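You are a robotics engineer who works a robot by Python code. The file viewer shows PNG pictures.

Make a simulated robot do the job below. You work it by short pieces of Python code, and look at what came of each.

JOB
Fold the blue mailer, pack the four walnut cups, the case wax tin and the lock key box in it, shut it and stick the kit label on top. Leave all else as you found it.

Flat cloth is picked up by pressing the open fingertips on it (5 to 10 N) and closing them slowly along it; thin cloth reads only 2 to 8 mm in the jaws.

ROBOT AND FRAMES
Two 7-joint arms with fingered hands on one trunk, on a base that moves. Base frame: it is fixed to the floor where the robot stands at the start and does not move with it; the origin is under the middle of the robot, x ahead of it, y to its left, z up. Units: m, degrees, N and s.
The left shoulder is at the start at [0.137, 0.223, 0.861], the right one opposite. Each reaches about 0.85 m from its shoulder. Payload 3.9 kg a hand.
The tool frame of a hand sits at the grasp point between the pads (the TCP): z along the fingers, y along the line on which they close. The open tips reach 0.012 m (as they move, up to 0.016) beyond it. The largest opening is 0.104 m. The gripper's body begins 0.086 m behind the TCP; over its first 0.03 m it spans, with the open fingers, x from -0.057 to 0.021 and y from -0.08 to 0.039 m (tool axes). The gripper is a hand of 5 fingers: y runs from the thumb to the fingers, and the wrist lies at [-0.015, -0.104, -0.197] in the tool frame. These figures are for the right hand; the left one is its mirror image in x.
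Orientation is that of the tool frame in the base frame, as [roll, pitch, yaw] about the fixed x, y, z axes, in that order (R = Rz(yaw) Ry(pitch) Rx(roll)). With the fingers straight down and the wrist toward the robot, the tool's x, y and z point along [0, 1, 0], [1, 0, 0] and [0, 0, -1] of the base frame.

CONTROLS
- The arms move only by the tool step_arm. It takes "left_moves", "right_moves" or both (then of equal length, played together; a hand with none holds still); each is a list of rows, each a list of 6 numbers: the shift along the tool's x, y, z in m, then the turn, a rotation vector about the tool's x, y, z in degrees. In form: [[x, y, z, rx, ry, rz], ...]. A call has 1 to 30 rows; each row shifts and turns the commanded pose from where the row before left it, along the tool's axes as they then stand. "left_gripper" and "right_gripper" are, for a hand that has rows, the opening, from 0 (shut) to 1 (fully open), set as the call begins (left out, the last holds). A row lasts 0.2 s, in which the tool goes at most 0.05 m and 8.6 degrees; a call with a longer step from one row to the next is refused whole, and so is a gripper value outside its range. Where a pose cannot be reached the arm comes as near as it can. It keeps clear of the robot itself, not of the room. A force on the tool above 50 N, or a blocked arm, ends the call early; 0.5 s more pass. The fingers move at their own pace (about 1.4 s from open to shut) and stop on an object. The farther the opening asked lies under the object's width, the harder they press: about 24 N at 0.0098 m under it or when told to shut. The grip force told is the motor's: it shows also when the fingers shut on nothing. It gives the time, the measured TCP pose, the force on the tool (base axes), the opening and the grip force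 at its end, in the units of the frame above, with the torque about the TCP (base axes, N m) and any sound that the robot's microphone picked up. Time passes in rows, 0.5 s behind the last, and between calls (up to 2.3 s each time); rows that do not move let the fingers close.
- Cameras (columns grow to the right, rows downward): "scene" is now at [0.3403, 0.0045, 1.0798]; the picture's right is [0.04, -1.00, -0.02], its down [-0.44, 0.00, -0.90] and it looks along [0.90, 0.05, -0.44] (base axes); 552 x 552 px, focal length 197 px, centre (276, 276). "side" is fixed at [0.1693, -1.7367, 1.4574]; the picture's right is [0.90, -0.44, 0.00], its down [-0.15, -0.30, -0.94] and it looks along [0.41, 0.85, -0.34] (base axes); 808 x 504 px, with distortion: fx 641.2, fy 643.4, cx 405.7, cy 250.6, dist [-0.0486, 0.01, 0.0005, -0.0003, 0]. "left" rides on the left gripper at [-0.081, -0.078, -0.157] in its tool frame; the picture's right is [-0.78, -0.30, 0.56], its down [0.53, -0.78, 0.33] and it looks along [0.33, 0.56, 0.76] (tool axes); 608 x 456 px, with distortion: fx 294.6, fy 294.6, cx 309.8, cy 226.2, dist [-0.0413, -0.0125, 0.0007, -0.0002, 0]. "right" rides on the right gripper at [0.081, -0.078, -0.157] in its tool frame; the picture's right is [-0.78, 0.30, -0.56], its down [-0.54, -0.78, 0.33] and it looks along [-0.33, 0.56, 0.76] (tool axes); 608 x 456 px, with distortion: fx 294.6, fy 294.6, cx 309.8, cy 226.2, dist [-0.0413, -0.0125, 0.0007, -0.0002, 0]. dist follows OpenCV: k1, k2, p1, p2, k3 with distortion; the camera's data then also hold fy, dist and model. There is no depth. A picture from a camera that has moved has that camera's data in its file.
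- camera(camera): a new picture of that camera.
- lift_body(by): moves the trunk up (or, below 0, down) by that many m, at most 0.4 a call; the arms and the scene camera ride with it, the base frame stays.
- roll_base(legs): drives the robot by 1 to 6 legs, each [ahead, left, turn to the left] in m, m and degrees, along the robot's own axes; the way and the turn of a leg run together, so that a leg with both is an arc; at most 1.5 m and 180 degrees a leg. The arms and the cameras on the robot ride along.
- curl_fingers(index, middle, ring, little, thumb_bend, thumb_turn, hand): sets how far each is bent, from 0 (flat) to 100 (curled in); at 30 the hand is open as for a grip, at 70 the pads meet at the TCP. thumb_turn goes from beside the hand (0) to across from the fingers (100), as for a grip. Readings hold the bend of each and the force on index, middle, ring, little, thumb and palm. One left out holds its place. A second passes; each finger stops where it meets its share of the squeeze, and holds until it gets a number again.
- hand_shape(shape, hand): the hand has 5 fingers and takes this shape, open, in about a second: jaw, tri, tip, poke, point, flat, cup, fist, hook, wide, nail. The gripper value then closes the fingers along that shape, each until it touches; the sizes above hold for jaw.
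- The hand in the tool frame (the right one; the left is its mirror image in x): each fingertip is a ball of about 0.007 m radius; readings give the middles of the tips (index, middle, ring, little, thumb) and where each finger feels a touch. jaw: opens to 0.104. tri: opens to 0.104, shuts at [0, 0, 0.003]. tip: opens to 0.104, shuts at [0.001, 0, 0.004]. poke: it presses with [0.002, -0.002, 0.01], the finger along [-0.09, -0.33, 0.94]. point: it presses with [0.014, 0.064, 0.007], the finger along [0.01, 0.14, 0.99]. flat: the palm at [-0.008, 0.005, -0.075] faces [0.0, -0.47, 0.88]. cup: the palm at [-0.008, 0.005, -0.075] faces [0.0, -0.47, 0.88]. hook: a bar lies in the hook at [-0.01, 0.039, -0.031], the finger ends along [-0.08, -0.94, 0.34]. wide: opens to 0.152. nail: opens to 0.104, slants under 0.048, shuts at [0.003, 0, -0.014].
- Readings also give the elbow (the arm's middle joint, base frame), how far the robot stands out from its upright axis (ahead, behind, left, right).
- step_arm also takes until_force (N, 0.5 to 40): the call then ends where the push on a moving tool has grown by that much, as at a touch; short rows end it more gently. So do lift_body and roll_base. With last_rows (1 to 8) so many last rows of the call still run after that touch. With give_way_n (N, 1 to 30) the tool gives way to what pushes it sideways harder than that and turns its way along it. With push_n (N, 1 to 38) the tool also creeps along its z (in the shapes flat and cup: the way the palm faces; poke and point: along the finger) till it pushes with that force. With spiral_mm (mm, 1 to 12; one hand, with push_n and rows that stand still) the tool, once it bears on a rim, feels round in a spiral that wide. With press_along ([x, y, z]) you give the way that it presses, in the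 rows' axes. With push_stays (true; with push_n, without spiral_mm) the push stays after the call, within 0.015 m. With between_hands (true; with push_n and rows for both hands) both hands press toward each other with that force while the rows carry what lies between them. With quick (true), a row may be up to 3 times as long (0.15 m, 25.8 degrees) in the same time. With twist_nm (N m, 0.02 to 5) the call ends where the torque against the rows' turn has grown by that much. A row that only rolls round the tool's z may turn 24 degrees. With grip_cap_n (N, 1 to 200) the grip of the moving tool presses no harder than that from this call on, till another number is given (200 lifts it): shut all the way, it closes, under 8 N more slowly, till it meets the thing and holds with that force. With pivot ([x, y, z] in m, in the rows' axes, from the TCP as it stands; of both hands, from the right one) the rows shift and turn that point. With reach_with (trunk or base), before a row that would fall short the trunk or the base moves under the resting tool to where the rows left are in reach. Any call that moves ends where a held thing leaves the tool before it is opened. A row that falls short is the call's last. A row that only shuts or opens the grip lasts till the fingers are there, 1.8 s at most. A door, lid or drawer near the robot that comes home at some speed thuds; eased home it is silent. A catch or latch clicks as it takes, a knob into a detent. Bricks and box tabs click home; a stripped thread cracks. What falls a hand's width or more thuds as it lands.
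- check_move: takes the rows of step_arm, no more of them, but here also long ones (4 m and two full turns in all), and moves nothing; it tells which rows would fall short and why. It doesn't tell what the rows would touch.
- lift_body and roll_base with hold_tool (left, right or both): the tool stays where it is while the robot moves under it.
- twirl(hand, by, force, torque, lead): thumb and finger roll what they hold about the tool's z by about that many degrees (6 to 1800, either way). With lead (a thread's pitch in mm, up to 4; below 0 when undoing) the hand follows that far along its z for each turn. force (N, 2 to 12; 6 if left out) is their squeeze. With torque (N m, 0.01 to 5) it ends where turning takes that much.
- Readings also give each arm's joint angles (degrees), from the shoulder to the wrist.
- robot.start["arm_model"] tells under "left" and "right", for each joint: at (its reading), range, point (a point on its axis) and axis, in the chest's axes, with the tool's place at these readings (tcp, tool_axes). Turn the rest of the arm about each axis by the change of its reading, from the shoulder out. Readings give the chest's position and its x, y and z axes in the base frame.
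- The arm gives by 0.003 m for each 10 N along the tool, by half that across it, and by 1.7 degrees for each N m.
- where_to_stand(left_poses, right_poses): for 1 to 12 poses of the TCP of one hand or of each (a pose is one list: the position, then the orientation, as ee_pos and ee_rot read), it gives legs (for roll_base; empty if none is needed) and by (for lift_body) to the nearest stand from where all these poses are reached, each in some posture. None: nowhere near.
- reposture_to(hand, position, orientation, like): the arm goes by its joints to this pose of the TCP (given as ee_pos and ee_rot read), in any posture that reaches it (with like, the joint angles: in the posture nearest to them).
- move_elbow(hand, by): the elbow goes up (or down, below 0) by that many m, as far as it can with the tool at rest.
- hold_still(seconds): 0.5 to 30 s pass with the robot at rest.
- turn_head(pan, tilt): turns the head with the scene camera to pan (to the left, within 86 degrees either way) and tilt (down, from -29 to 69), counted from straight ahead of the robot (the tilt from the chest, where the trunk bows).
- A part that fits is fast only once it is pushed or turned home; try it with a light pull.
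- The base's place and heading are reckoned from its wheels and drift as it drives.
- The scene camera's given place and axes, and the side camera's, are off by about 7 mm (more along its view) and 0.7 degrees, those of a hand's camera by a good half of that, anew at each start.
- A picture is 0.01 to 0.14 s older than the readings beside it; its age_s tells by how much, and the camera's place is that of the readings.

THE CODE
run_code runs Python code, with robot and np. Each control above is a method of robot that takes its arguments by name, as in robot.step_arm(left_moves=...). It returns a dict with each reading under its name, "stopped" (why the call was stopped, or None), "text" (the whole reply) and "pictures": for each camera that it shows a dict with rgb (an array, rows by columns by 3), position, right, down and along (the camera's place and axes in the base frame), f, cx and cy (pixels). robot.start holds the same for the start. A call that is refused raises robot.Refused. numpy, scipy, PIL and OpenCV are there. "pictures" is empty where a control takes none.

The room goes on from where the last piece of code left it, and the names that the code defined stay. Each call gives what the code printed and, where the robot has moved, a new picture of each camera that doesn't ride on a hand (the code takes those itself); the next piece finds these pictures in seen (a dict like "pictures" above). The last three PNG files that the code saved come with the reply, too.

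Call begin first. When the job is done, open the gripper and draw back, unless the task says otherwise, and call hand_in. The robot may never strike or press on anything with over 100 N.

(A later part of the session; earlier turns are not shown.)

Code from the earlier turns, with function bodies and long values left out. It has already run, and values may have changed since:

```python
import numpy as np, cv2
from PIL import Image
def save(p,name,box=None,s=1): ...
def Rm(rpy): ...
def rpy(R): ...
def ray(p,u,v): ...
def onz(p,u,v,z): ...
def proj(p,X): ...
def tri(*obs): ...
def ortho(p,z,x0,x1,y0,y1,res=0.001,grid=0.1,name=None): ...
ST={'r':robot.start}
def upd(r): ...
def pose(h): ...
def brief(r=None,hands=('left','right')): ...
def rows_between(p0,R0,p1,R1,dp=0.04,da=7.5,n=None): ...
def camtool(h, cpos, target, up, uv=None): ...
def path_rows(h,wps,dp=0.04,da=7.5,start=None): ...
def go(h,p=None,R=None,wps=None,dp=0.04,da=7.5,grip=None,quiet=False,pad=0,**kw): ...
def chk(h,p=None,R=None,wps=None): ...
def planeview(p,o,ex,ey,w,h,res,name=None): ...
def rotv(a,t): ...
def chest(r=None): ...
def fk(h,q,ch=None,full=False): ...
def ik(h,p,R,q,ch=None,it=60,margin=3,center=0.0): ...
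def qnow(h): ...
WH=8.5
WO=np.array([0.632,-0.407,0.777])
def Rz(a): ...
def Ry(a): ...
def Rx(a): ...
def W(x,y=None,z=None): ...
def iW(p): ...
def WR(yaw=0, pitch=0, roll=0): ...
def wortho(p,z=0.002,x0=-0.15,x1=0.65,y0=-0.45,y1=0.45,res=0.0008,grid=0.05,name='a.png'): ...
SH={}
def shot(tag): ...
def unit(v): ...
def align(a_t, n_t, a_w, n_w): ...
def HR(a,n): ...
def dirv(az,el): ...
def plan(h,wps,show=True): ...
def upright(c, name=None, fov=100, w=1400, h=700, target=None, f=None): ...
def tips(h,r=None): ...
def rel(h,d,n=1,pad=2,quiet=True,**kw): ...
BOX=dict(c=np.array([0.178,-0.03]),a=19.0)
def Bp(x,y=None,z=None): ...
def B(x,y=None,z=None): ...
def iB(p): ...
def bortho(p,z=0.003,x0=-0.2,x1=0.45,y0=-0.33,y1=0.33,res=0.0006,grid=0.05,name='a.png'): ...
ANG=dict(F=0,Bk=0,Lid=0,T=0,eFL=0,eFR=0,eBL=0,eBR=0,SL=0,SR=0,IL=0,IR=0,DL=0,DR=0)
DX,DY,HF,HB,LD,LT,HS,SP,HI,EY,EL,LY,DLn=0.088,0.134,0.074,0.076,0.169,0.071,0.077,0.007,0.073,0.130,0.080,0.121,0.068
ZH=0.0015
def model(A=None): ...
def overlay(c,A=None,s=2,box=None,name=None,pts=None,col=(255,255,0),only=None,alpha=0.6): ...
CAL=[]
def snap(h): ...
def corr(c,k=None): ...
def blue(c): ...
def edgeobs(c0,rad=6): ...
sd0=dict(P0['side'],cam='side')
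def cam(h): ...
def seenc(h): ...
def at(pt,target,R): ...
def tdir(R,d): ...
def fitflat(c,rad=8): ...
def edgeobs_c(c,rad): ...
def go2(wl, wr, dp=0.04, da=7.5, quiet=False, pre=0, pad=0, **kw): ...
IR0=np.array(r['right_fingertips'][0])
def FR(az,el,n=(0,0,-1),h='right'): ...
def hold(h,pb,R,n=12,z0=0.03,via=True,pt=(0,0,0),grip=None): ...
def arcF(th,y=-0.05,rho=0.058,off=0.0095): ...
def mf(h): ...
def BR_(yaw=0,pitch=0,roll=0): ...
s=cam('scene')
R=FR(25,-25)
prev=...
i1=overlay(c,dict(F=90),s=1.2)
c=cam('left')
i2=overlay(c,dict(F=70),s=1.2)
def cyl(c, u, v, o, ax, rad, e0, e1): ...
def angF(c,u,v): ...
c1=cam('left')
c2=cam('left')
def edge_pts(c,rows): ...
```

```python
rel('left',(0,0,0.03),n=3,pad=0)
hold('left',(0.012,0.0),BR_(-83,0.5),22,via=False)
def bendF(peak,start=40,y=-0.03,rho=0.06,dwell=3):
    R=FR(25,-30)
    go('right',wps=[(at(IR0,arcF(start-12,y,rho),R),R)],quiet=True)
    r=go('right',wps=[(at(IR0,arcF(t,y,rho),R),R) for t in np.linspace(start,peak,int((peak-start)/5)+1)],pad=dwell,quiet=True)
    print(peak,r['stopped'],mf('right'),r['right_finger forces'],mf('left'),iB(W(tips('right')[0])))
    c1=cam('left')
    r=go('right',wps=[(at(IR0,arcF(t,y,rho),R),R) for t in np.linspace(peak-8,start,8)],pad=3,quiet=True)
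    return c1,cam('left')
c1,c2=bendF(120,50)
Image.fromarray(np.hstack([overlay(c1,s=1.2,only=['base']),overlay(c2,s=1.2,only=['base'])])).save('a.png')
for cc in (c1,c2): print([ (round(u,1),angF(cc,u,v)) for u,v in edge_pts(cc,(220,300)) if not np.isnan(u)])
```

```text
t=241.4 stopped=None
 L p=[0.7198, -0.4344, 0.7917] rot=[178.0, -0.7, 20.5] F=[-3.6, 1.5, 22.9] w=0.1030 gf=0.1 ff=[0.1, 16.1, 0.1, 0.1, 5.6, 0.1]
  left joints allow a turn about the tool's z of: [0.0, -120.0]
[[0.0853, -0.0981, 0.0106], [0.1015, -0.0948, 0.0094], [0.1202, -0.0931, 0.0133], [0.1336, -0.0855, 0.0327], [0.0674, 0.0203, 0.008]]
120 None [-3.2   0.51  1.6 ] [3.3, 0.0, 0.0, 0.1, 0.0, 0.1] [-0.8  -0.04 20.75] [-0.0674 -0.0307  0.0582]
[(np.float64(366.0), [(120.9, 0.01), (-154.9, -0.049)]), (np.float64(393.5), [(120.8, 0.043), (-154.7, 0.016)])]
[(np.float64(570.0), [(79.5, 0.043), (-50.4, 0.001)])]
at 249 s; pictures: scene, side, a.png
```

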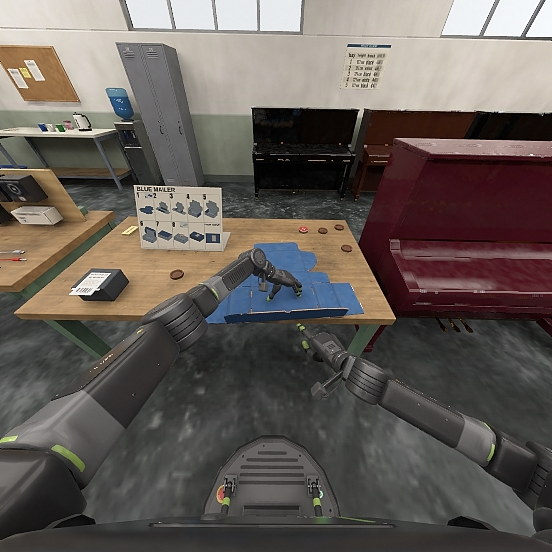

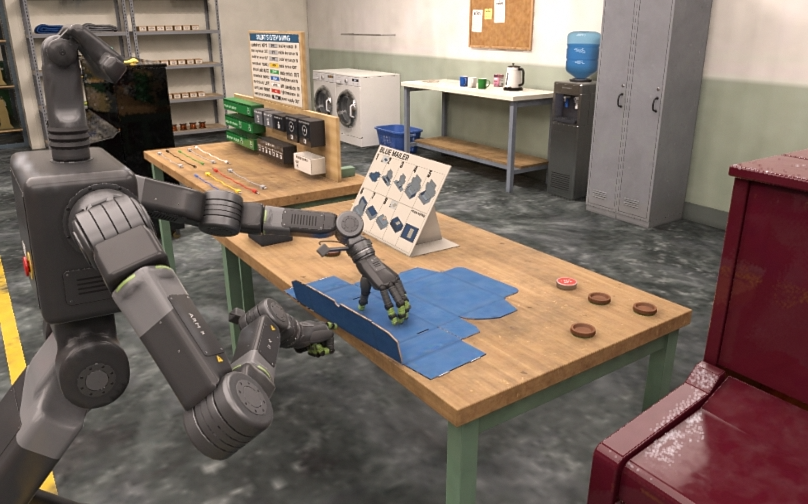

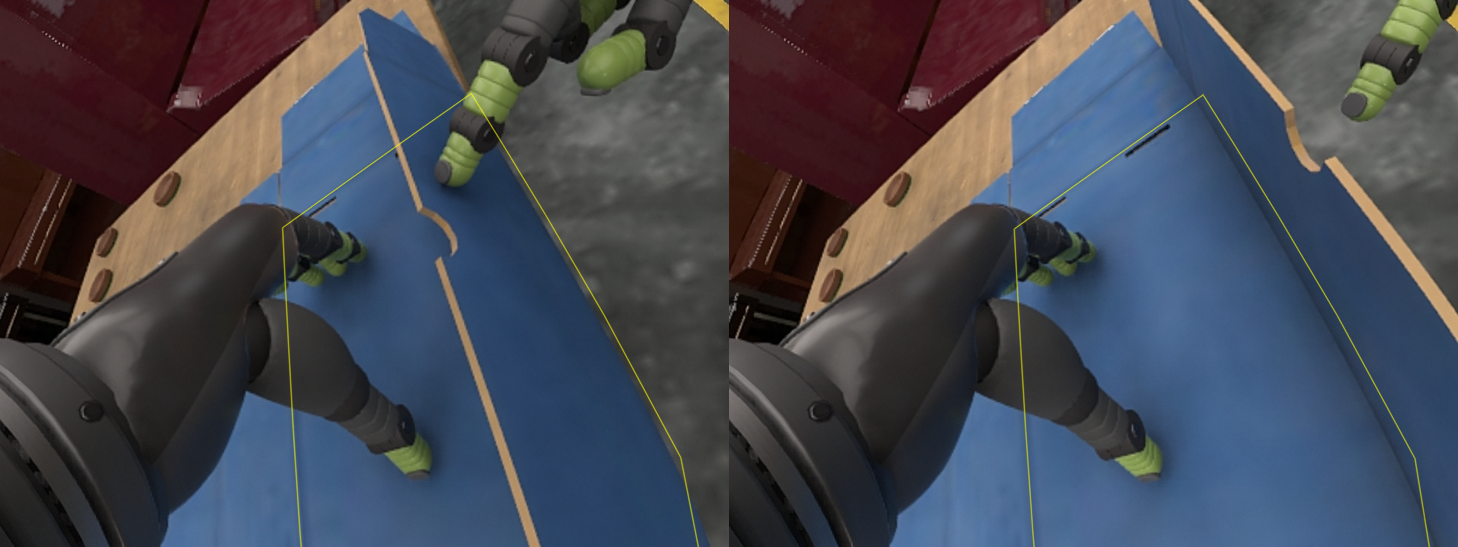

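```python
c1,c2=bendF(137,65)
Image.fromarray(np.hstack([overlay(c1,s=1.2,only=['base']),overlay(c2,s=1.2,only=['base'])])).save('a.png')
for cc in (c1,c2): print([ (round(u,1),angF(cc,u,v)) for u,v in edge_pts(cc,(220,300)) if not np.isnan(u)])
go('right',wps=[(at(IR0,Bp(-0.17,-0.10,0.10),R),R),(at(IR0,Bp(-0.08,-0.30,0.12),FR(60,-30)),FR(60,-30))],quiet=True)
c=cam('right'); overlay(c,dict(F=90),s=2,name='b.png');
```

```text
137 None [-5.   -1.01  1.22] [3.8, 0.1, 0.1, 0.0, 0.0, 0.0] [ 0.3   0.14 20.37] [-0.0503 -0.0298  0.0531]
[(np.float64(361.5), [(140.7, 0.034), (173.5, 0.021)])]
[(np.float64(480.0), [(93.6, 0.034), (-87.1, -0.031)]), (np.float64(526.5), [(93.6, 0.058), (-87.0, 0.034)])]
at 260 s; pictures: scene, side, a.png, b.png
```

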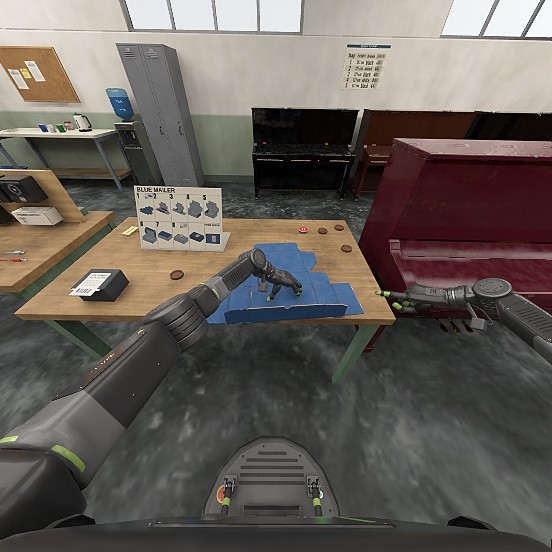

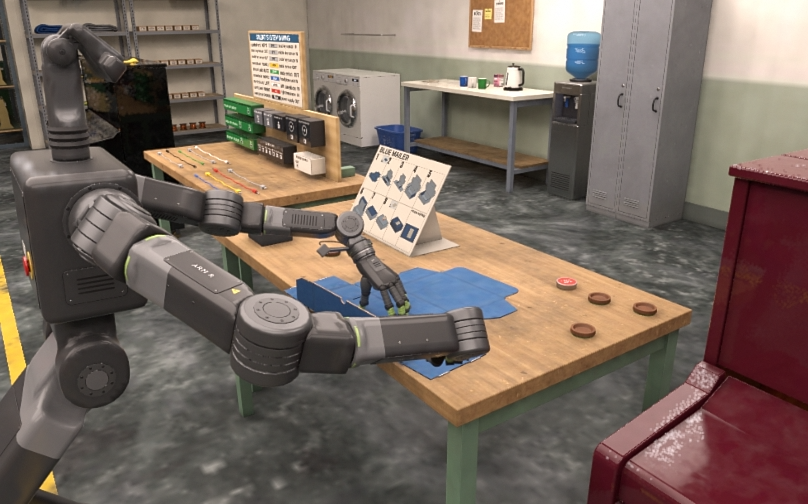

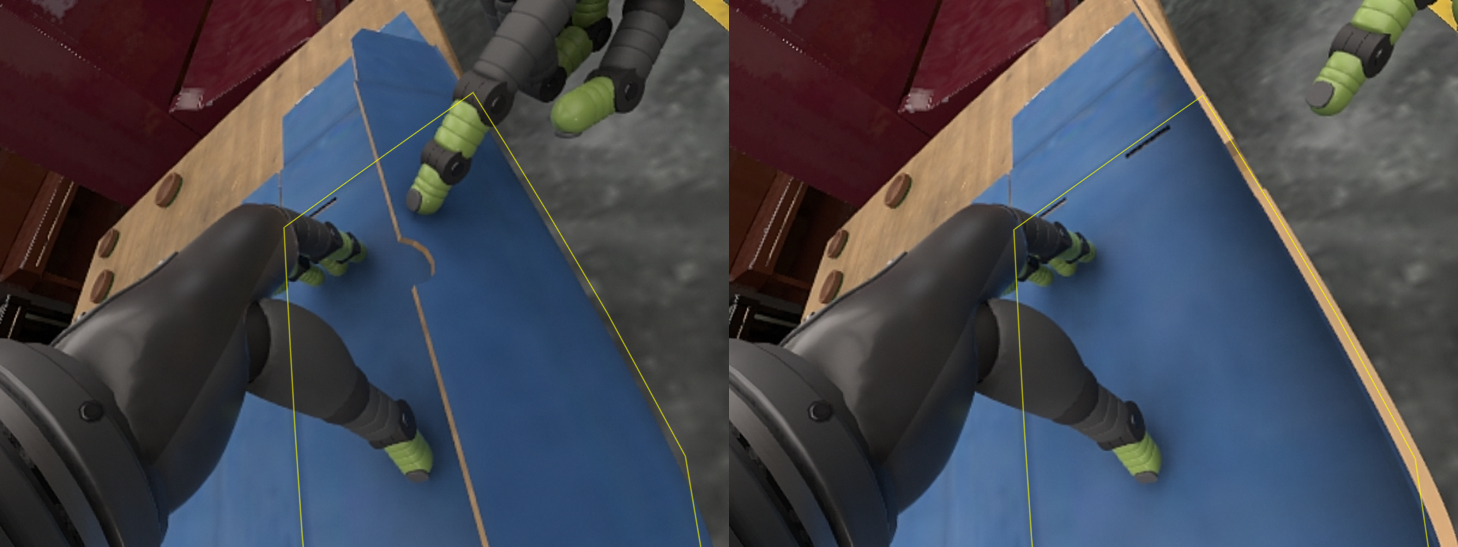

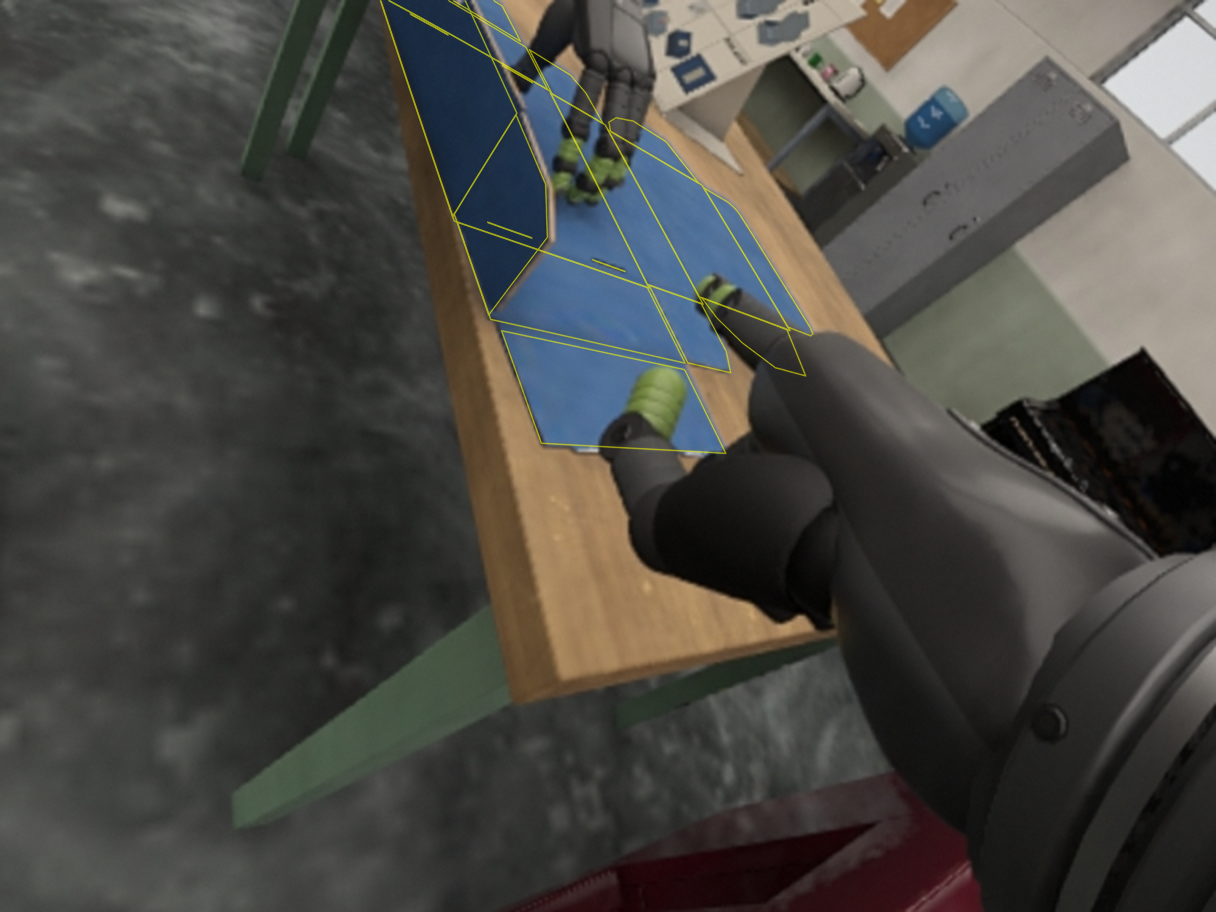

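```python
ANG['F']=92
sA=corr(CAL[1]); sB=cam('scene'); sD=corr(sd0)
def crop(c,box,s):
    im=np.ascontiguousarray(np.array(Image.fromarray(c['rgb']).crop(box).resize((int((box[2]-box[0])*s),int((box[3]-box[1])*s)),Image.LANCZOS)))
    st=20 if s<5 else 10
    for x in range((box[0]//st+1)*st,box[2],st): cv2.line(im,(int((x-box[0]+.5)*s),0),(int((x-box[0]+.5)*s),8),(255,255,0),1); cv2.putText(im,str(x),(int((x-box[0])*s)-10,20),0,0.35,(255,255,0),1)
    for y in range((box[1]//st+1)*st,box[3],st): cv2.line(im,(0,int((y-box[1]+.5)*s)),(8,int((y-box[1]+.5)*s)),(255,255,0),1); cv2.putText(im,str(y),(10,int((y-box[1])*s)+4),0,0.35,(255,255,0),1)
    return im
Image.fromarray(np.hstack([crop(sA,(340,90,552,350),3),crop(sB,(340,90,552,350),3)])).save('a.png')
Image.fromarray(crop(sD,(570,130,808,504),2.5)).save('b.png')
```

```text
at 260 s; pictures: a.png, b.png
```

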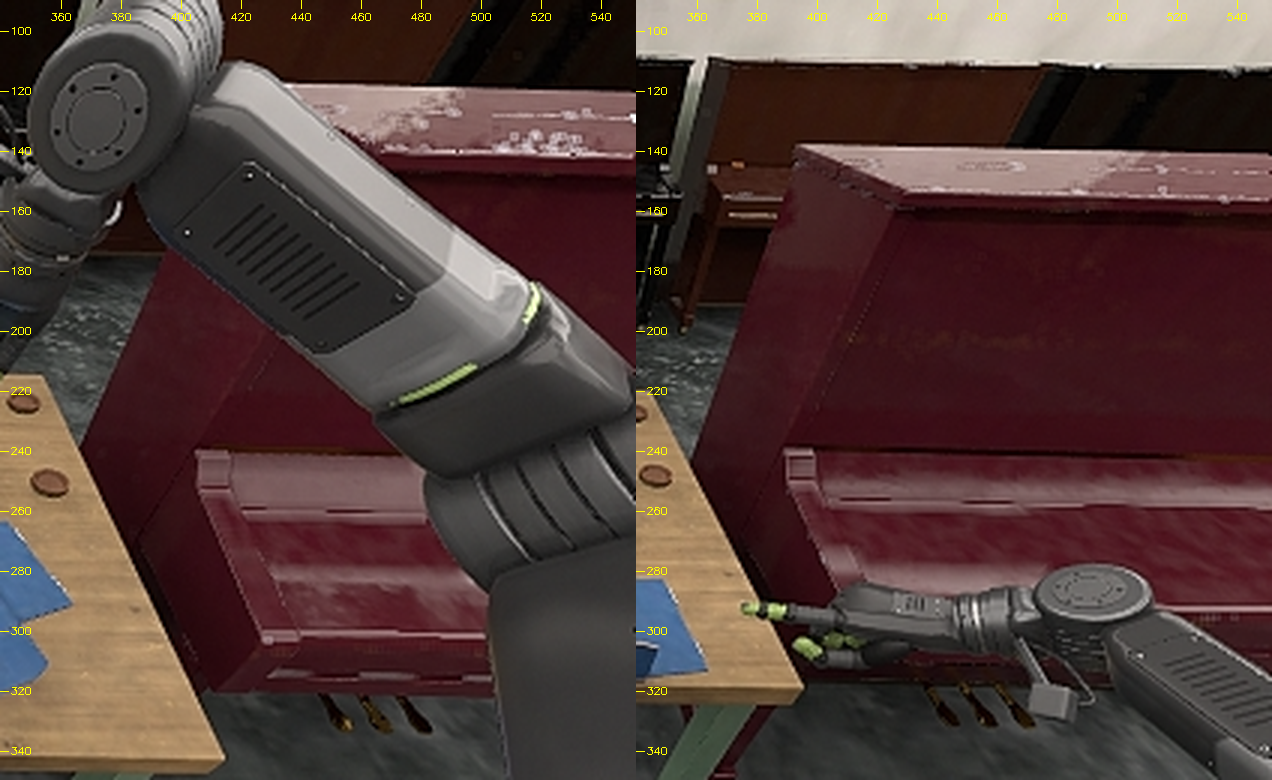

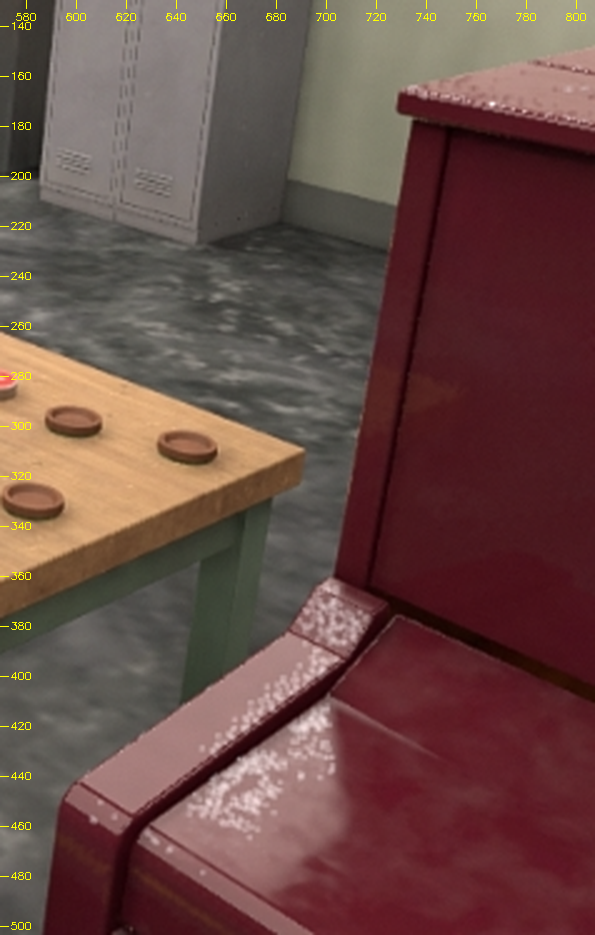

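```python
for n,o in dict(top=((sB,428,154),(sD,729,166)),cheekback=((sA,405,240),(sB,389,239),(sD,702,361)),cheekfront=((sA,427,300),(sD,600,443))).items():
    X,e=tri(*o); print(n,iW(X),e)
rel('left',(0,0,0.13),n=5,pad=0)
upd(robot.hand_shape(shape='point',hand='left'))
upd(robot.curl_fingers(index=0,middle=100,ring=100,little=100,thumb_bend=100,thumb_turn=63,hand='left')); r=upd(robot.hold_still(seconds=1)); print(r['left_fingertips'],r['left_bend'])
IL0=np.array(r['left_fingertips'][0])
def FL(az,el,n=(0,0,-1)): return FR(az,el,n,'left')
RL,RR=FL(-35,-60),FR(35,-60)
wl=[(at(IL0,Bp(-0.055,0.11,0.14),RL),RL),(at(IL0,Bp(-0.045,0.11,0.05),RL),RL)]
wr=[(at(IR0,Bp(-0.055,-0.11,0.14),RR),RR),(at(IR0,Bp(-0.045,-0.11,0.05),RR),RR)]
plan('left',wl); plan('right',wr)
for h,w in (('left',wl),('right',wr)): print([iB(w[-1][0]+w[-1][1]@np.array(t)).round(3) for t in ST['r'][h+'_fingertips']])
```

```text
top [ 0.4928 -0.6172  0.4257] [0.0009, 0.0009]
cheekback [ 0.4982 -0.6271  0.0198] [0.0022, 0.0034, 0.0013]
cheekfront [ 0.1945 -0.6227 -0.0544] [0.0016, 0.0016]
[[-0.0126, 0.0963, -0.0241], [0.0103, -0.0067, -0.0576], [0.0247, -0.009, -0.0632], [0.0374, -0.0099, -0.0664], [-0.0227, 0.0361, -0.0351]] [1.0, 100.0, 100.0, 100.0, 100.0, 82.0]
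 q [ 81.  44. -78. 109.  70. -77.  30.] err 0.000 elbow [-0.26   0.43   0.331] wrist [-0.11   0.168  0.359]
 q [ 72.  42. -83. 103.  62. -68.  29.] err 0.000 elbow [-0.264  0.422  0.292] wrist [-0.1    0.169  0.269]
 q [ 78.  53. -75. 105.  75. -75.  17.] err 0.000 elbow [-0.299 -0.478  0.328] wrist [-0.093 -0.258  0.356]
 q [ 70.  51. -79. 100.  67. -65.  16.] err 0.000 elbow [-0.298 -0.468  0.293] wrist [-0.083 -0.257  0.266]
[array([-0.045,  0.11 ,  0.05 ]), array([-0.102,  0.184,  0.109]), array([-0.094,  0.196,  0.115]), array([-0.086,  0.206,  0.119]), array([-0.095,  0.137,  0.076])]
[array([-0.043, -0.11 ,  0.049]), array([-0.117, -0.174,  0.108]), array([-0.111, -0.187,  0.113]), array([-0.104, -0.196,  0.116]), array([-0.101, -0.13 ,  0.073])]
at 266 s; pictures: scene, side
```

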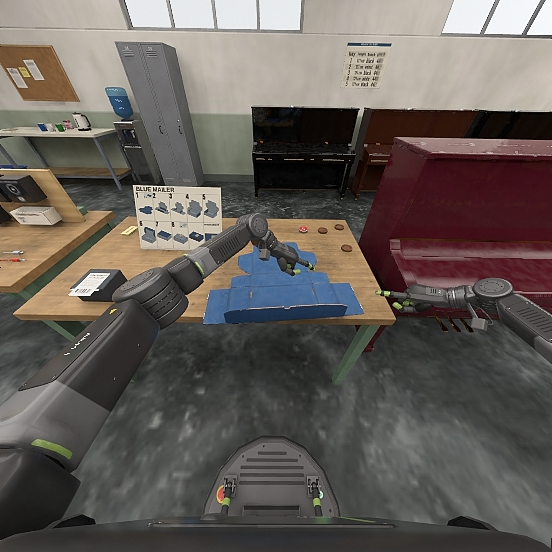

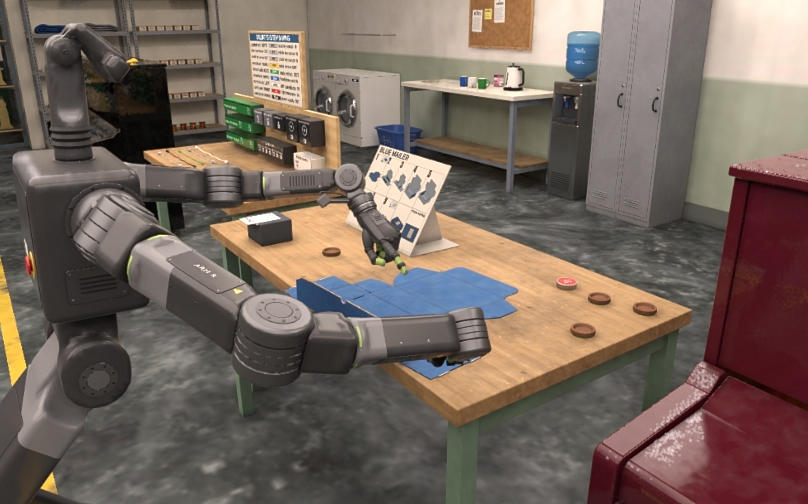

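```python
RL,RR=FL(-20,-65),FR(20,-65)
go2([(at(IL0,Bp(0.08,0.2,0.16),RL),RL),(at(IL0,Bp(0.102,0.26,0.08),RL),RL),(at(IL0,Bp(0.102,0.26,0.02),RL),RL)],[(at(IR0,Bp(0.0,-0.28,0.16),RR),RR),(at(IR0,Bp(0.102,-0.26,0.08),RR),RR),(at(IR0,Bp(0.102,-0.26,0.02),RR),RR)])
for h in ('left','right'):
    r=rel(h,(0,0,-0.02),n=10,pad=0,until_force=2.5); print(h,r['stopped'] is not None,tips(h)[0],r[h+'_finger forces'])
tl,tr=tips('left')[0],tips('right')[0]
r=go2([(at(IL0,(0.113,tl[1],tl[2]),RL),RL)],[(at(IR0,(0.113,tr[1]-0.003,tr[2]),RR),RR)],dp=0.005,pre=2,push_n=2,press_along=tdir(RR,(0,0,-1)))
print(tips('left')[0],tips('right')[0])
go2([(at(IL0,(0.12,0.235,0.05),RL),RL),(at(IL0,(0.12,0.3,0.18),RL),RL)],[(at(IR0,(0.12,-0.296,0.05),RR),RR),(at(IR0,(0.12,-0.36,0.18),RR),RR)])
BOX.update(c=np.array([0.025,-0.036]),a=0.0)
s=cam('scene'); fitflat(s); overlay(s,s=4,box=(160,200,420,400),name='a.png');
```

```text
t=269.9 stopped=None
 L p=[0.6515, -0.1283, 0.8095] rot=[-160.6, -1.2, 78.9] F=[-0.3, -0.3, 0.7] w=0.0466 gf=0.0 ff=[0.1, 0.0, 0.0, 0.0, 0.0, 0.1]
 R p=[0.7806, -0.7208, 0.8106] rot=[-160.7, 1.5, 118.0] F=[-0.6, 0.9, -0.8] w=0.0494 gf=0.0 ff=[0.0, 0.0, 0.0, 0.0, 0.0, 0.0]
  left joints allow a turn about the tool's z of: [40.0, -100.0] | right joints allow a turn about the tool's z of: [80.0, -20.0]
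left True [0.1539 0.2265 0.0067] [0.0, 0.0, 0.0, 0.0, 0.1, 0.0]
right True [ 0.195  -0.2846  0.0061] [0.2, 0.0, 0.0, 0.0, 0.1, 0.0]
t=279.4 stopped=None
 L p=[0.6177, -0.1343, 0.7944] rot=[-161.2, -1.4, 79.3] F=[2.1, -0.7, 4.3] w=0.0471 gf=2.2 ff=[4.1, 0.0, 0.0, 0.0, 0.1, 0.0]
 R p=[0.7039, -0.7331, 0.7942] rot=[-160.5, 1.6, 117.6] F=[1.3, -0.6, 0.5] w=0.0504 gf=0.7 ff=[1.4, 0.0, 0.0, 0.0, 0.0, 0.0]
  left joints allow a turn about the tool's z of: [60.0, -120.0] | right joints allow a turn about the tool's z of: [120.0, -50.0]
[0.1127 0.2281 0.0043] [ 0.1147 -0.2915  0.0082]
t=282.1 stopped=None
 L p=[0.6148, -0.0614, 0.9687] rot=[-159.7, -1.4, 79.4] F=[-0.2, 0.8, 0.5] w=0.0470 gf=0.0 ff=[0.0, 0.0, 0.0, 0.1, 0.0, 0.1]
 R p=[0.723, -0.8016, 0.9694] rot=[-160.3, 1.6, 117.8] F=[0.0, -0.6, -0.7] w=0.0476 gf=0.0 ff=[0.0, 0.0, 0.1, 0.0, 0.0, 0.0]
  left joints allow a turn about the tool's z of: [60.0, -130.0] | right joints allow a turn about the tool's z of: [130.0, -50.0]
fit {'c': array([ 0.0248, -0.0296]), 'a': 0.24893504314055442} 106 0.17
at 282 s; pictures: scene, side, a.png
```

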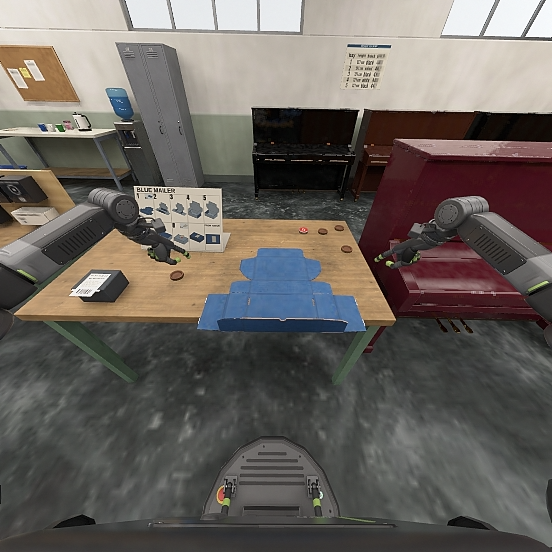

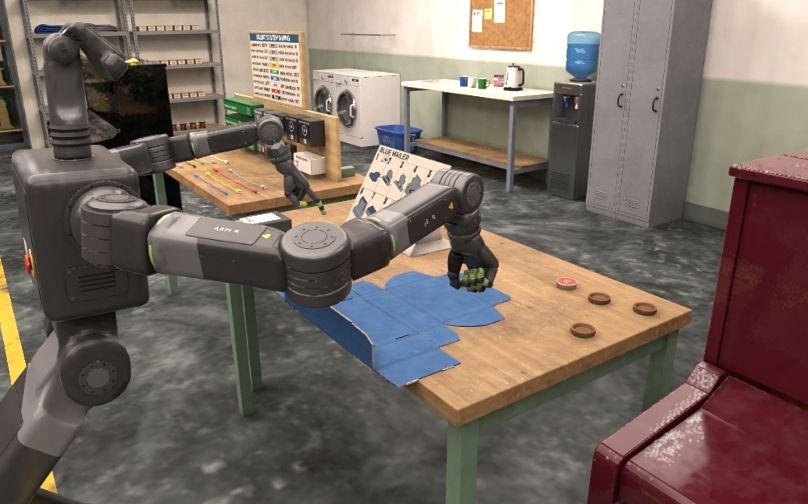

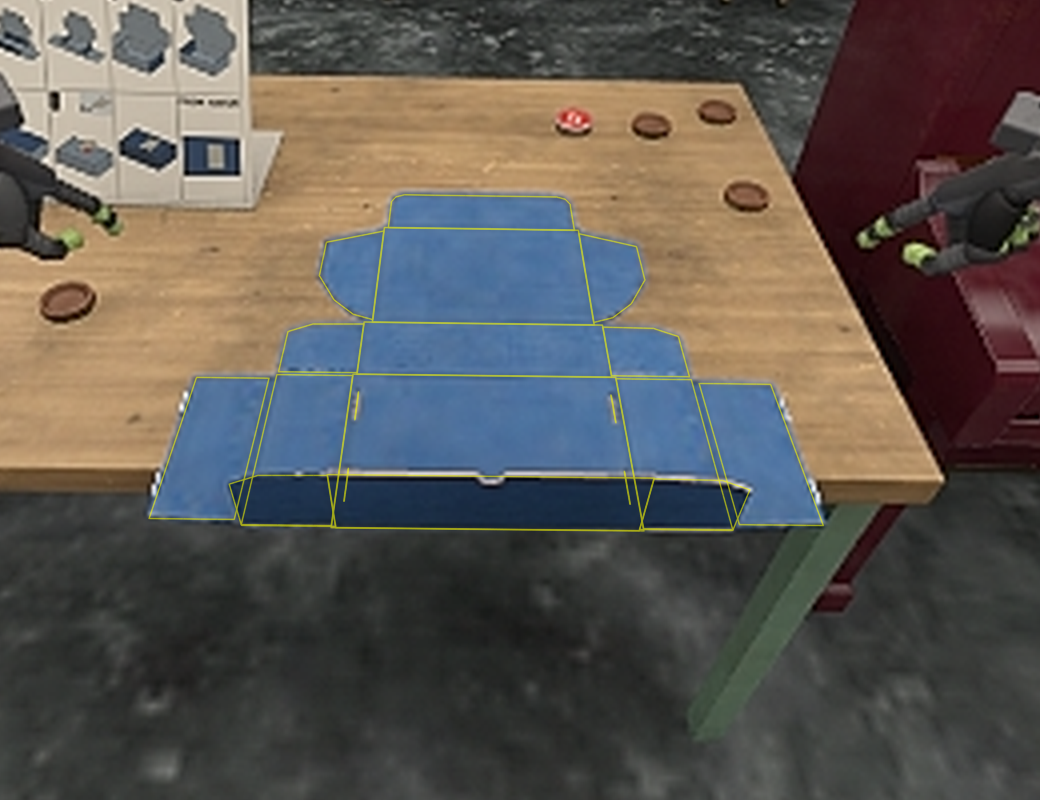

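```python
r=upd(robot.roll_base(legs=[[0.18,0,0]])); print(r['robot x, y, heading'])
upd(robot.turn_head(pan=0,tilt=45))
s=cam('scene'); old=dict(BOX); fitflat(s); d=BOX['c']-old['c']; print('shift',d,BOX['a']-old['a'])
WO[:2]+=(Rz(WH)@np.r_[d,0])[:2]; BOX['c']=old['c']
upd(robot.hand_shape(shape='jaw',hand='left'))
RLv=BR_(-88,0.5)
plan('left',[(B(-0.03,0.05,0.18),RLv),(B(-0.058,0,0.12),RLv),(B(-0.058,0,0.0),RLv)])
def arcB(th,y=-0.145,s=0.18,off=0.0095):
    t=np.radians(th); return Bp(DX+s*np.cos(t)+off*np.sin(t),y,ZH+s*np.sin(t)-off*np.cos(t))
for az,el in ((75,-18),(65,-18)):
    R=FR(az,el); print(az)
    plan('right',[(at(IR0,arcB(10,-0.23),R),R)]+[(at(IR0,arcB(t),R),R) for t in (10,45,90,136)])
```

```text
[0.2879, -0.4609, 8.8]
fit {'c': array([ 0.0212, -0.03  ]), 'a': 0.33761617816966166} 108 0.17
shift [-0.0036 -0.0004] 0.08868113502910724
 q [ 76.  39. -72. 121.  88. -66.  -9.] err 0.000 elbow [-0.069  0.413  0.311] wrist [0.005 0.127 0.376]
 q [ 71.  31. -79. 122.  74. -61.  -0.] err 0.000 elbow [-0.056  0.375  0.275] wrist [-0.023  0.077  0.316]
 q [ 59.  31. -87. 113.  62. -51.  -8.] err 0.000 elbow [-0.084  0.373  0.219] wrist [-0.023  0.077  0.196]
75
 q [  53.   36.  -45.   33.  122.  -67. -104.] err 0.091 elbow [-0.105 -0.405  0.215] wrist [ 0.173 -0.472  0.117]
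 q [  53.   29.  -46.   33.  121.  -65. -102.] err 0.074 elbow [-0.089 -0.372  0.205] wrist [ 0.195 -0.406  0.105]
 q [ 56.  37. -46.  46. 122. -72. -90.] err 0.019 elbow [-0.099 -0.41   0.23 ] wrist [ 0.199 -0.428  0.18 ]
 q [ 38.  62. -41.  91. 128. -57. -75.] err 0.000 elbow [-0.217 -0.509  0.256] wrist [ 0.075 -0.429  0.24 ]
 q [  5.  81. -33. 112. 148. -39. -98.] err 0.000 elbow [-0.304 -0.548  0.322] wrist [-0.057 -0.43   0.192]
65
 q [  53.   34.  -45.   26.  126.  -66. -105.] err 0.043 elbow [-0.099 -0.394  0.212] wrist [ 0.169 -0.48   0.099]
 q [  60.   20.  -46.    7.  125.  -70. -111.] err 0.026 elbow [-0.052 -0.324  0.226] wrist [ 0.199 -0.415  0.083]
 q [ 48.  45. -47.  65. 123. -55. -79.] err 0.000 elbow [-0.143 -0.447  0.222] wrist [ 0.156 -0.416  0.18 ]
 q [ 33.  70. -42. 102. 128. -41. -69.] err 0.000 elbow [-0.248 -0.528  0.279] wrist [ 0.031 -0.417  0.24 ]
 q [ -34.   86.   -2.  120.  161.  -25. -109.] err 0.000 elbow [-0.32  -0.552  0.352] wrist [-0.101 -0.417  0.192]
at 287 s; pictures: scene, side
```

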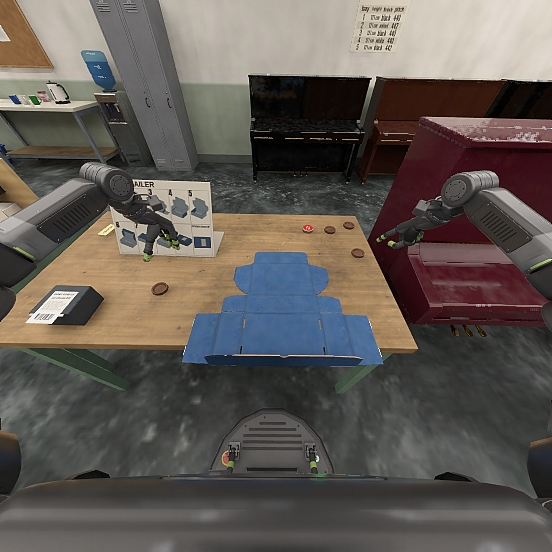

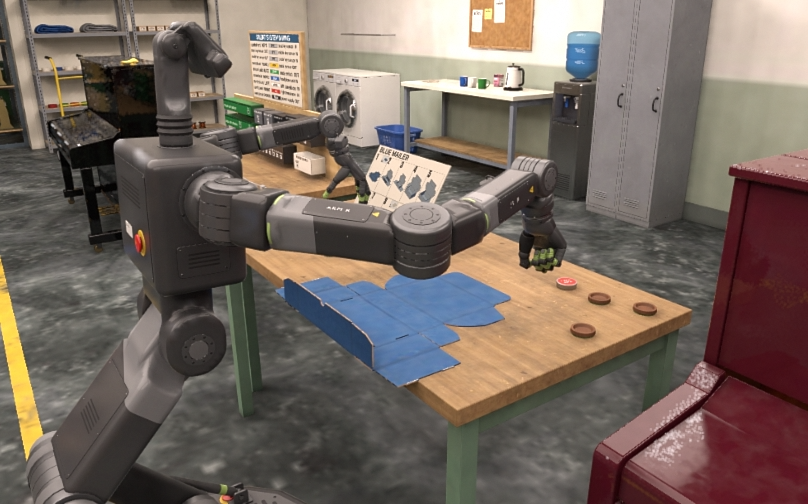

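```python
MCP=np.array([[0.008,0.036,-0.080],[-0.010,0.040,-0.079],[-0.027,0.034,-0.082],[-0.043,0.024,-0.088]])
def handsph(h,ft=None):
    ft=np.array(ST['r'][h+'_fingertips'] if ft is None else ft,float); m=np.array([1 if h=='right' else -1,1,1]); ft=ft*m; S=[]
    def seg(a,b,r,n,name):
        for t in np.linspace(0,1,n): S.append((*(np.array(a)*(1-t)+np.array(b)*t),r if np.isscalar(r) else r[0]*(1-t)+r[1]*t,name))
    for i,nm in enumerate(('index','middle','ring','little')):
        L=np.array([0.042,0.024,0.018])*(1,1.05,1,0.88)[i]; d=ft[i]-MCP[i]; D=np.linalg.norm(d)
        fl=np.radians(np.arange(0,125,1.)); z=L[0]+L[1]*np.exp(1j*fl)+L[2]*np.exp(1.7j*fl); k=np.argmin(abs(abs(z)-D))
        e=d/D; n=unit(np.cross([1,0,0],e)); rot=np.conj(z[k])/abs(z[k])
        j1=L[0]*rot; j2=(L[0]+L[1]*np.exp(1j*fl[k]))*rot
        P1=MCP[i]+e*j1.real+n*j1.imag; P2=MCP[i]+e*j2.real+n*j2.imag
        seg(MCP[i],P1,0.009,5,nm); seg(P1,P2,0.008,3,nm); seg(P2,ft[i],0.0075,3,nm+'tip')
        seg(MCP[i],[-0.015+(MCP[i][0]+0.017)*0.6,-0.035,-0.118],(0.011,0.02),6,'palm')
    C=np.array([0.004,-0.022,-0.095]); d=ft[4]-C; D=np.linalg.norm(d); e=d/D; n=np.array([0.3,-0.95,0.1]); n=unit(n-e*(n@e)); bl=np.sqrt(max(0.104**2-D*D,0))/2*0.8
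    P1=C+e*D*0.42+n*bl; P2=C+e*D*0.78+n*bl*0.7
    seg(C,P1,(0.017,0.013),4,'thumb'); seg(P1,P2,0.0105,4,'thumb'); seg(P2,ft[4],0.0085,3,'thumbtip')
    seg([-0.015,-0.05,-0.125],[-0.015,-0.08,-0.165],0.036,3,'cuff'); seg([-0.015,-0.104,-0.197],[-0.015,-0.104,-0.197],0.055,1,'wrist')
    seg([0.081,-0.085,-0.167],[0.081,-0.085,-0.167],0.026,1,'camera'); seg([0.081,-0.09,-0.18],[0.02,-0.085,-0.172],0.01,4,'camera')
    return np.array([s[:3] for s in S])*m,np.array([s[3] for s in S]),[s[4] for s in S]
def polydist(P,Q):
    n=unit(np.cross(Q[1]-Q[0],Q[-1]-Q[0])+np.cross(Q[2]-Q[1],Q[0]-Q[1])); dpl=(P-Q[0])@n; ins=np.ones(len(P),bool); de=np.full(len(P),9.); cen=Q.mean(0)
    for i in range(len(Q)):
        a,b=Q[i],Q[(i+1)%len(Q)]; m=np.cross(n,b-a); m*=np.sign(m@(cen-a)); ins&=((P-a)@m>=0)
        t=np.clip((P-a)@(b-a)/((b-a)@(b-a)),0,1); de=np.minimum(de,np.linalg.norm(P-a-t[:,None]*(b-a),axis=1))
    return np.where(ins,abs(dpl),de)
def clear(h,p,R,A=None,ft=None,lim=0.006,tilt=0,show=True,tag=''):
    C,r,nm=handsph(h,ft); Pw=iW(p+C@R.T); out=[]
    Pt=Pw@Ry(-tilt) if tilt else Pw
    P=(Pt-np.r_[BOX['c'],0])@Rz(BOX['a'])
    for k,Q in model(A).items():
        if k.startswith('slot'): continue
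        d=polydist(P,Q)-r-0.0015
        for part in set(np.array(nm)[d<lim]): out.append('%s-%s %.0f'%(k,part,1000*d[np.array(nm)==part].min()))
    dt=np.where(Pw[:,0]>0,Pw[:,2],np.hypot(Pw[:,0],np.maximum(Pw[:,2],0)))-r
    if dt.min()<lim: out.append('table-%s %.0f'%(nm[dt.argmin()],dt.min()*1000))
    if show: print(tag,out)
    return out
def hh(pl,Rl,pr,Rr,fl=None,fr=None):
    C,r,n=handsph('left',fl);C2,r2,n2=handsph('right',fr); D=np.linalg.norm((pl+C@Rl.T)[:,None]-(pr+C2@Rr.T)[None],axis=2)-r[:,None]-r2[None]; i,j=np.unravel_index(D.argmin(),D.shape); return round(D.min()*1000),n[i],n2[j]
def drawhand(im,c,h,p,R,ft,s):
    C,r,nm=handsph(h,ft); P=p+C@R.T; uv=proj(c,P)*s
    for u,rr,X in zip(uv,r,P): cv2.circle(im,(int(u[0]),int(u[1])),int(rr*c['f']*s/((X-c['position'])@c['along'])),(255,0,0),1)
ims=[]
for tag in ('jaw','point','flat'):
    ft_,_,c,(p,R)=SH[tag]; c=corr(dict(c,cam='left')); im=np.ascontiguousarray(cv2.resize(c['rgb'],None,fx=2,fy=2,interpolation=cv2.INTER_CUBIC)); drawhand(im,c,'right',p,R,ft_,2); ims.append(im[:450,560:1216])
Image.fromarray(np.vstack([np.hstack(ims[:2]),np.hstack([ims[2],ims[2]*0])])).save('a.png')
```

```text
at 287 s; pictures: a.png
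```

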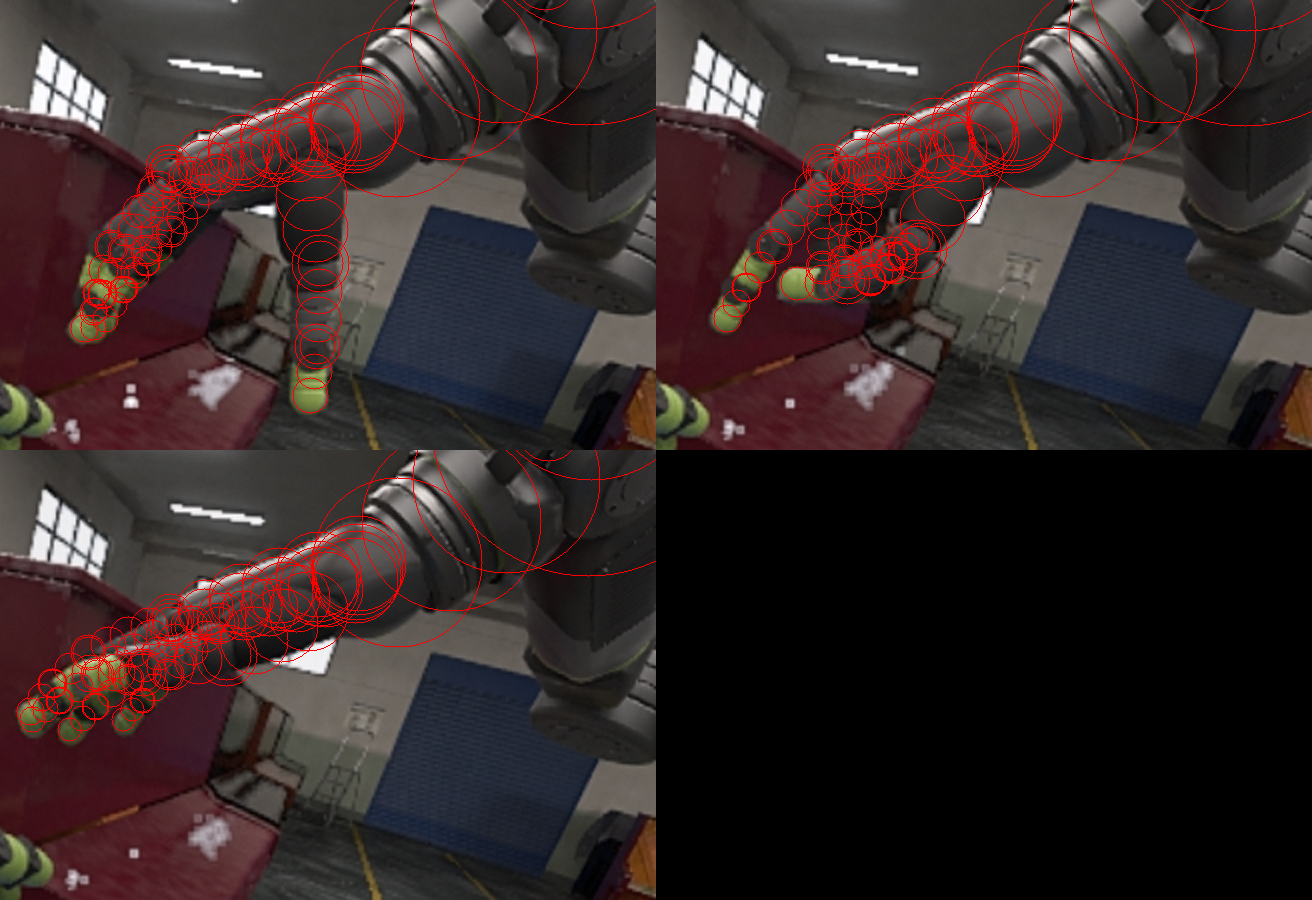

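```python
RLv=BR_(-30,0.5)
clear('left',B(-0.008,0,0.012),RLv)
hold('left',(-0.008,0.0),RLv,7,grip=1.0)
def rock(h,ang,n=12,push=7):
    p,R=pose(h); wps=[]
    for a in np.linspace(0,ang,n+1)[1:]:
        wps.append((W(Ry(-a)@iW(p)),Rz(WH)@Ry(-a)@Rz(-WH)@R,1))
    return go(h,wps=wps,push_n=push,push_stays=True,pad=2)
rock('left',20); print(tips('left').round(3).tolist())
save(cam('right'),'a.png',None,1.6)
```

```text
['base-middletip -2', 'base-indextip -2', 'base-ringtip 0', 'base-thumbtip -3', 'table-middletip 1']
t=294.4 stopped=None
 L p=[0.6544, -0.4359, 0.7922] rot=[178.5, -0.1, 68.9] F=[-1.9, 2.3, 8.3] w=0.0965 gf=0.1 ff=[0.1, 7.1, 0.1, 0.0, 0.5, 0.1]
  left joints allow a turn about the tool's z of: [50.0, -100.0]
[[0.0624, -0.0635, 0.0096], [0.0741, -0.0501, 0.0092], [0.0824, -0.0372, 0.0121], [0.086, -0.0219, 0.031], [-0.0343, -0.0019, 0.0088]]
t=298.1 stopped=None
 L p=[0.647, -0.4361, 0.8005] rot=[162.1, -9.7, 70.4] F=[-3.8, 1.5, 6.6] w=0.0948 gf=0.0 ff=[0.0, 1.1, 0.1, 0.0, 6.8, 0.0]
  left joints allow a turn about the tool's z of: [90.0, -80.0]
[[0.053, -0.063, 0.032], [0.065, -0.049, 0.036], [0.072, -0.036, 0.041], [0.071, -0.021, 0.062], [-0.035, -0.002, 0.002]]
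at 299 s; pictures: scene, side, a.png
```

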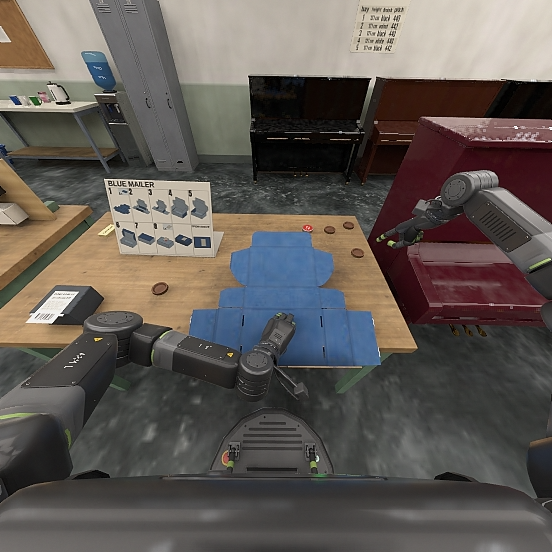

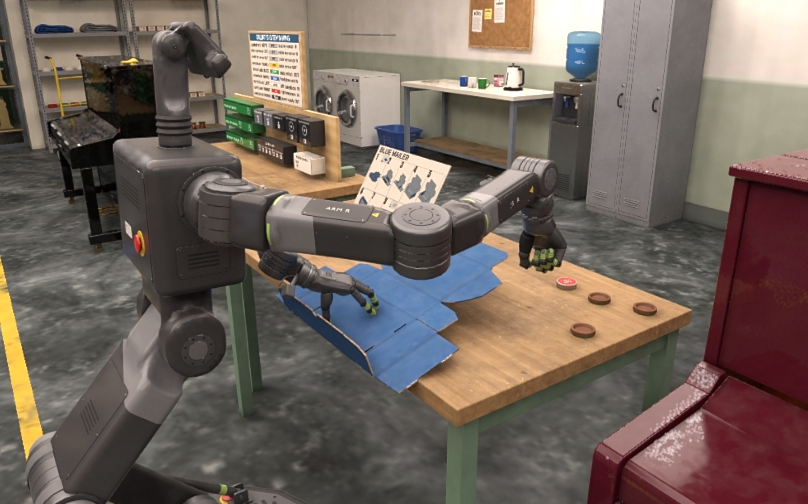

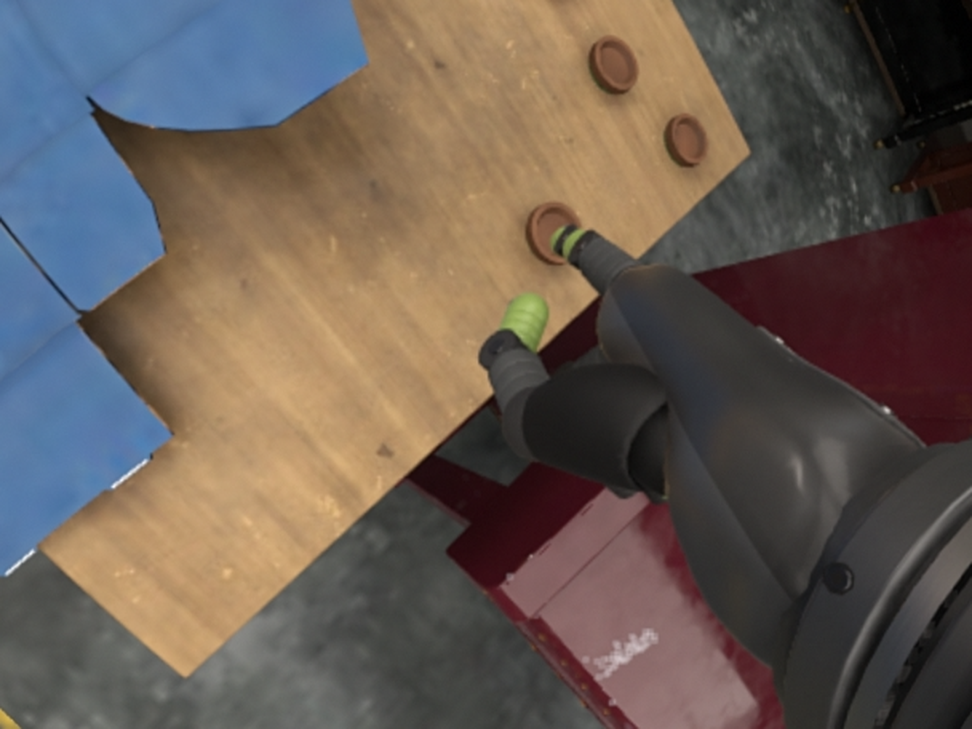

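```python
c=cam('right'); s=cam('scene'); sdn=cam('side')
def ony(c,u,v,y):
    o,d=ray(c,u,v); o=iW(o); d=d@Rz(WH); return o+d*(y-o[1])/d[1]
print(ony(c,278/1.6,125/1.6,-0.217),ony(c,367/1.6,65/1.6,-0.217),ony(c,165/1.6,253/1.6,-0.239))
print(iW(tri((c,367/1.6,65/1.6),(s,332.5,254))[0]))
R=FR(60,-15)
w=[(at(IR0,(0.26,-0.30,0.13),R),R),(at(IR0,(0.25,-0.25,0.062),R),R),(at(IR0,(0.285,-0.18,0.058),R),R)]
plan('right',w); chk('right',wps=w)
for p_,R_ in w: clear('right',p_,R_,dict(Bk=-4),tilt=19,lim=0.012)
for th,az in ((25,60),(45,70),(65,80),(90,88)):
    R2=FR(az,-15); clear('right',at(IR0,arcB(th,-0.15),R2),R2,dict(Bk=th),tag=th); print(hh(B(-0.008,0,0.012),RLv,at(IR0,arcB(th,-0.15),R2),R2)); clear('left',B(-0.008,0,0.02),RLv,dict(Bk=th))
```

```text
[ 0.2552 -0.217   0.0687] [ 0.316  -0.217   0.0877] [ 0.1624 -0.239   0.0432]
[ 0.3102 -0.2212  0.0989]
 q [ 52.  47. -45.  43. 133. -68. -93.] err 0.000 elbow [-0.139 -0.458  0.239] wrist [ 0.146 -0.536  0.175]
 q [ 45.  43. -44.  46. 133. -60. -98.] err 0.000 elbow [-0.147 -0.439  0.204] wrist [ 0.136 -0.486  0.107]
 q [ 49.  35. -48.  44. 130. -54. -95.] err 0.000 elbow [-0.116 -0.402  0.197] wrist [ 0.171 -0.416  0.103]
every row is in reach
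right fingertips at the last pose, as now bent (base frame): [[0.941, -0.542, 0.835], [0.92, -0.649, 0.812], [0.932, -0.659, 0.815], [0.942, -0.665, 0.819], [0.91, -0.591, 0.814]]
 []
 []
 ['DR-indextip 10', 'DR-index -1']
25 ['DR-indextip -8', 'DR-index -9']
(224, 'middle', 'thumbtip')
 []
45 ['DR-indextip -7', 'DR-index -8']
(209, 'middle', 'indextip')
 []
65 ['DR-indextip -4', 'DR-thumbtip 6', 'DR-index -9']
(190, 'palm', 'indextip')
 []
90 ['DR-indextip -0', 'DR-index -2']
(153, 'palm', 'indextip')
 []
at 302 s; pictures: scene, side
```

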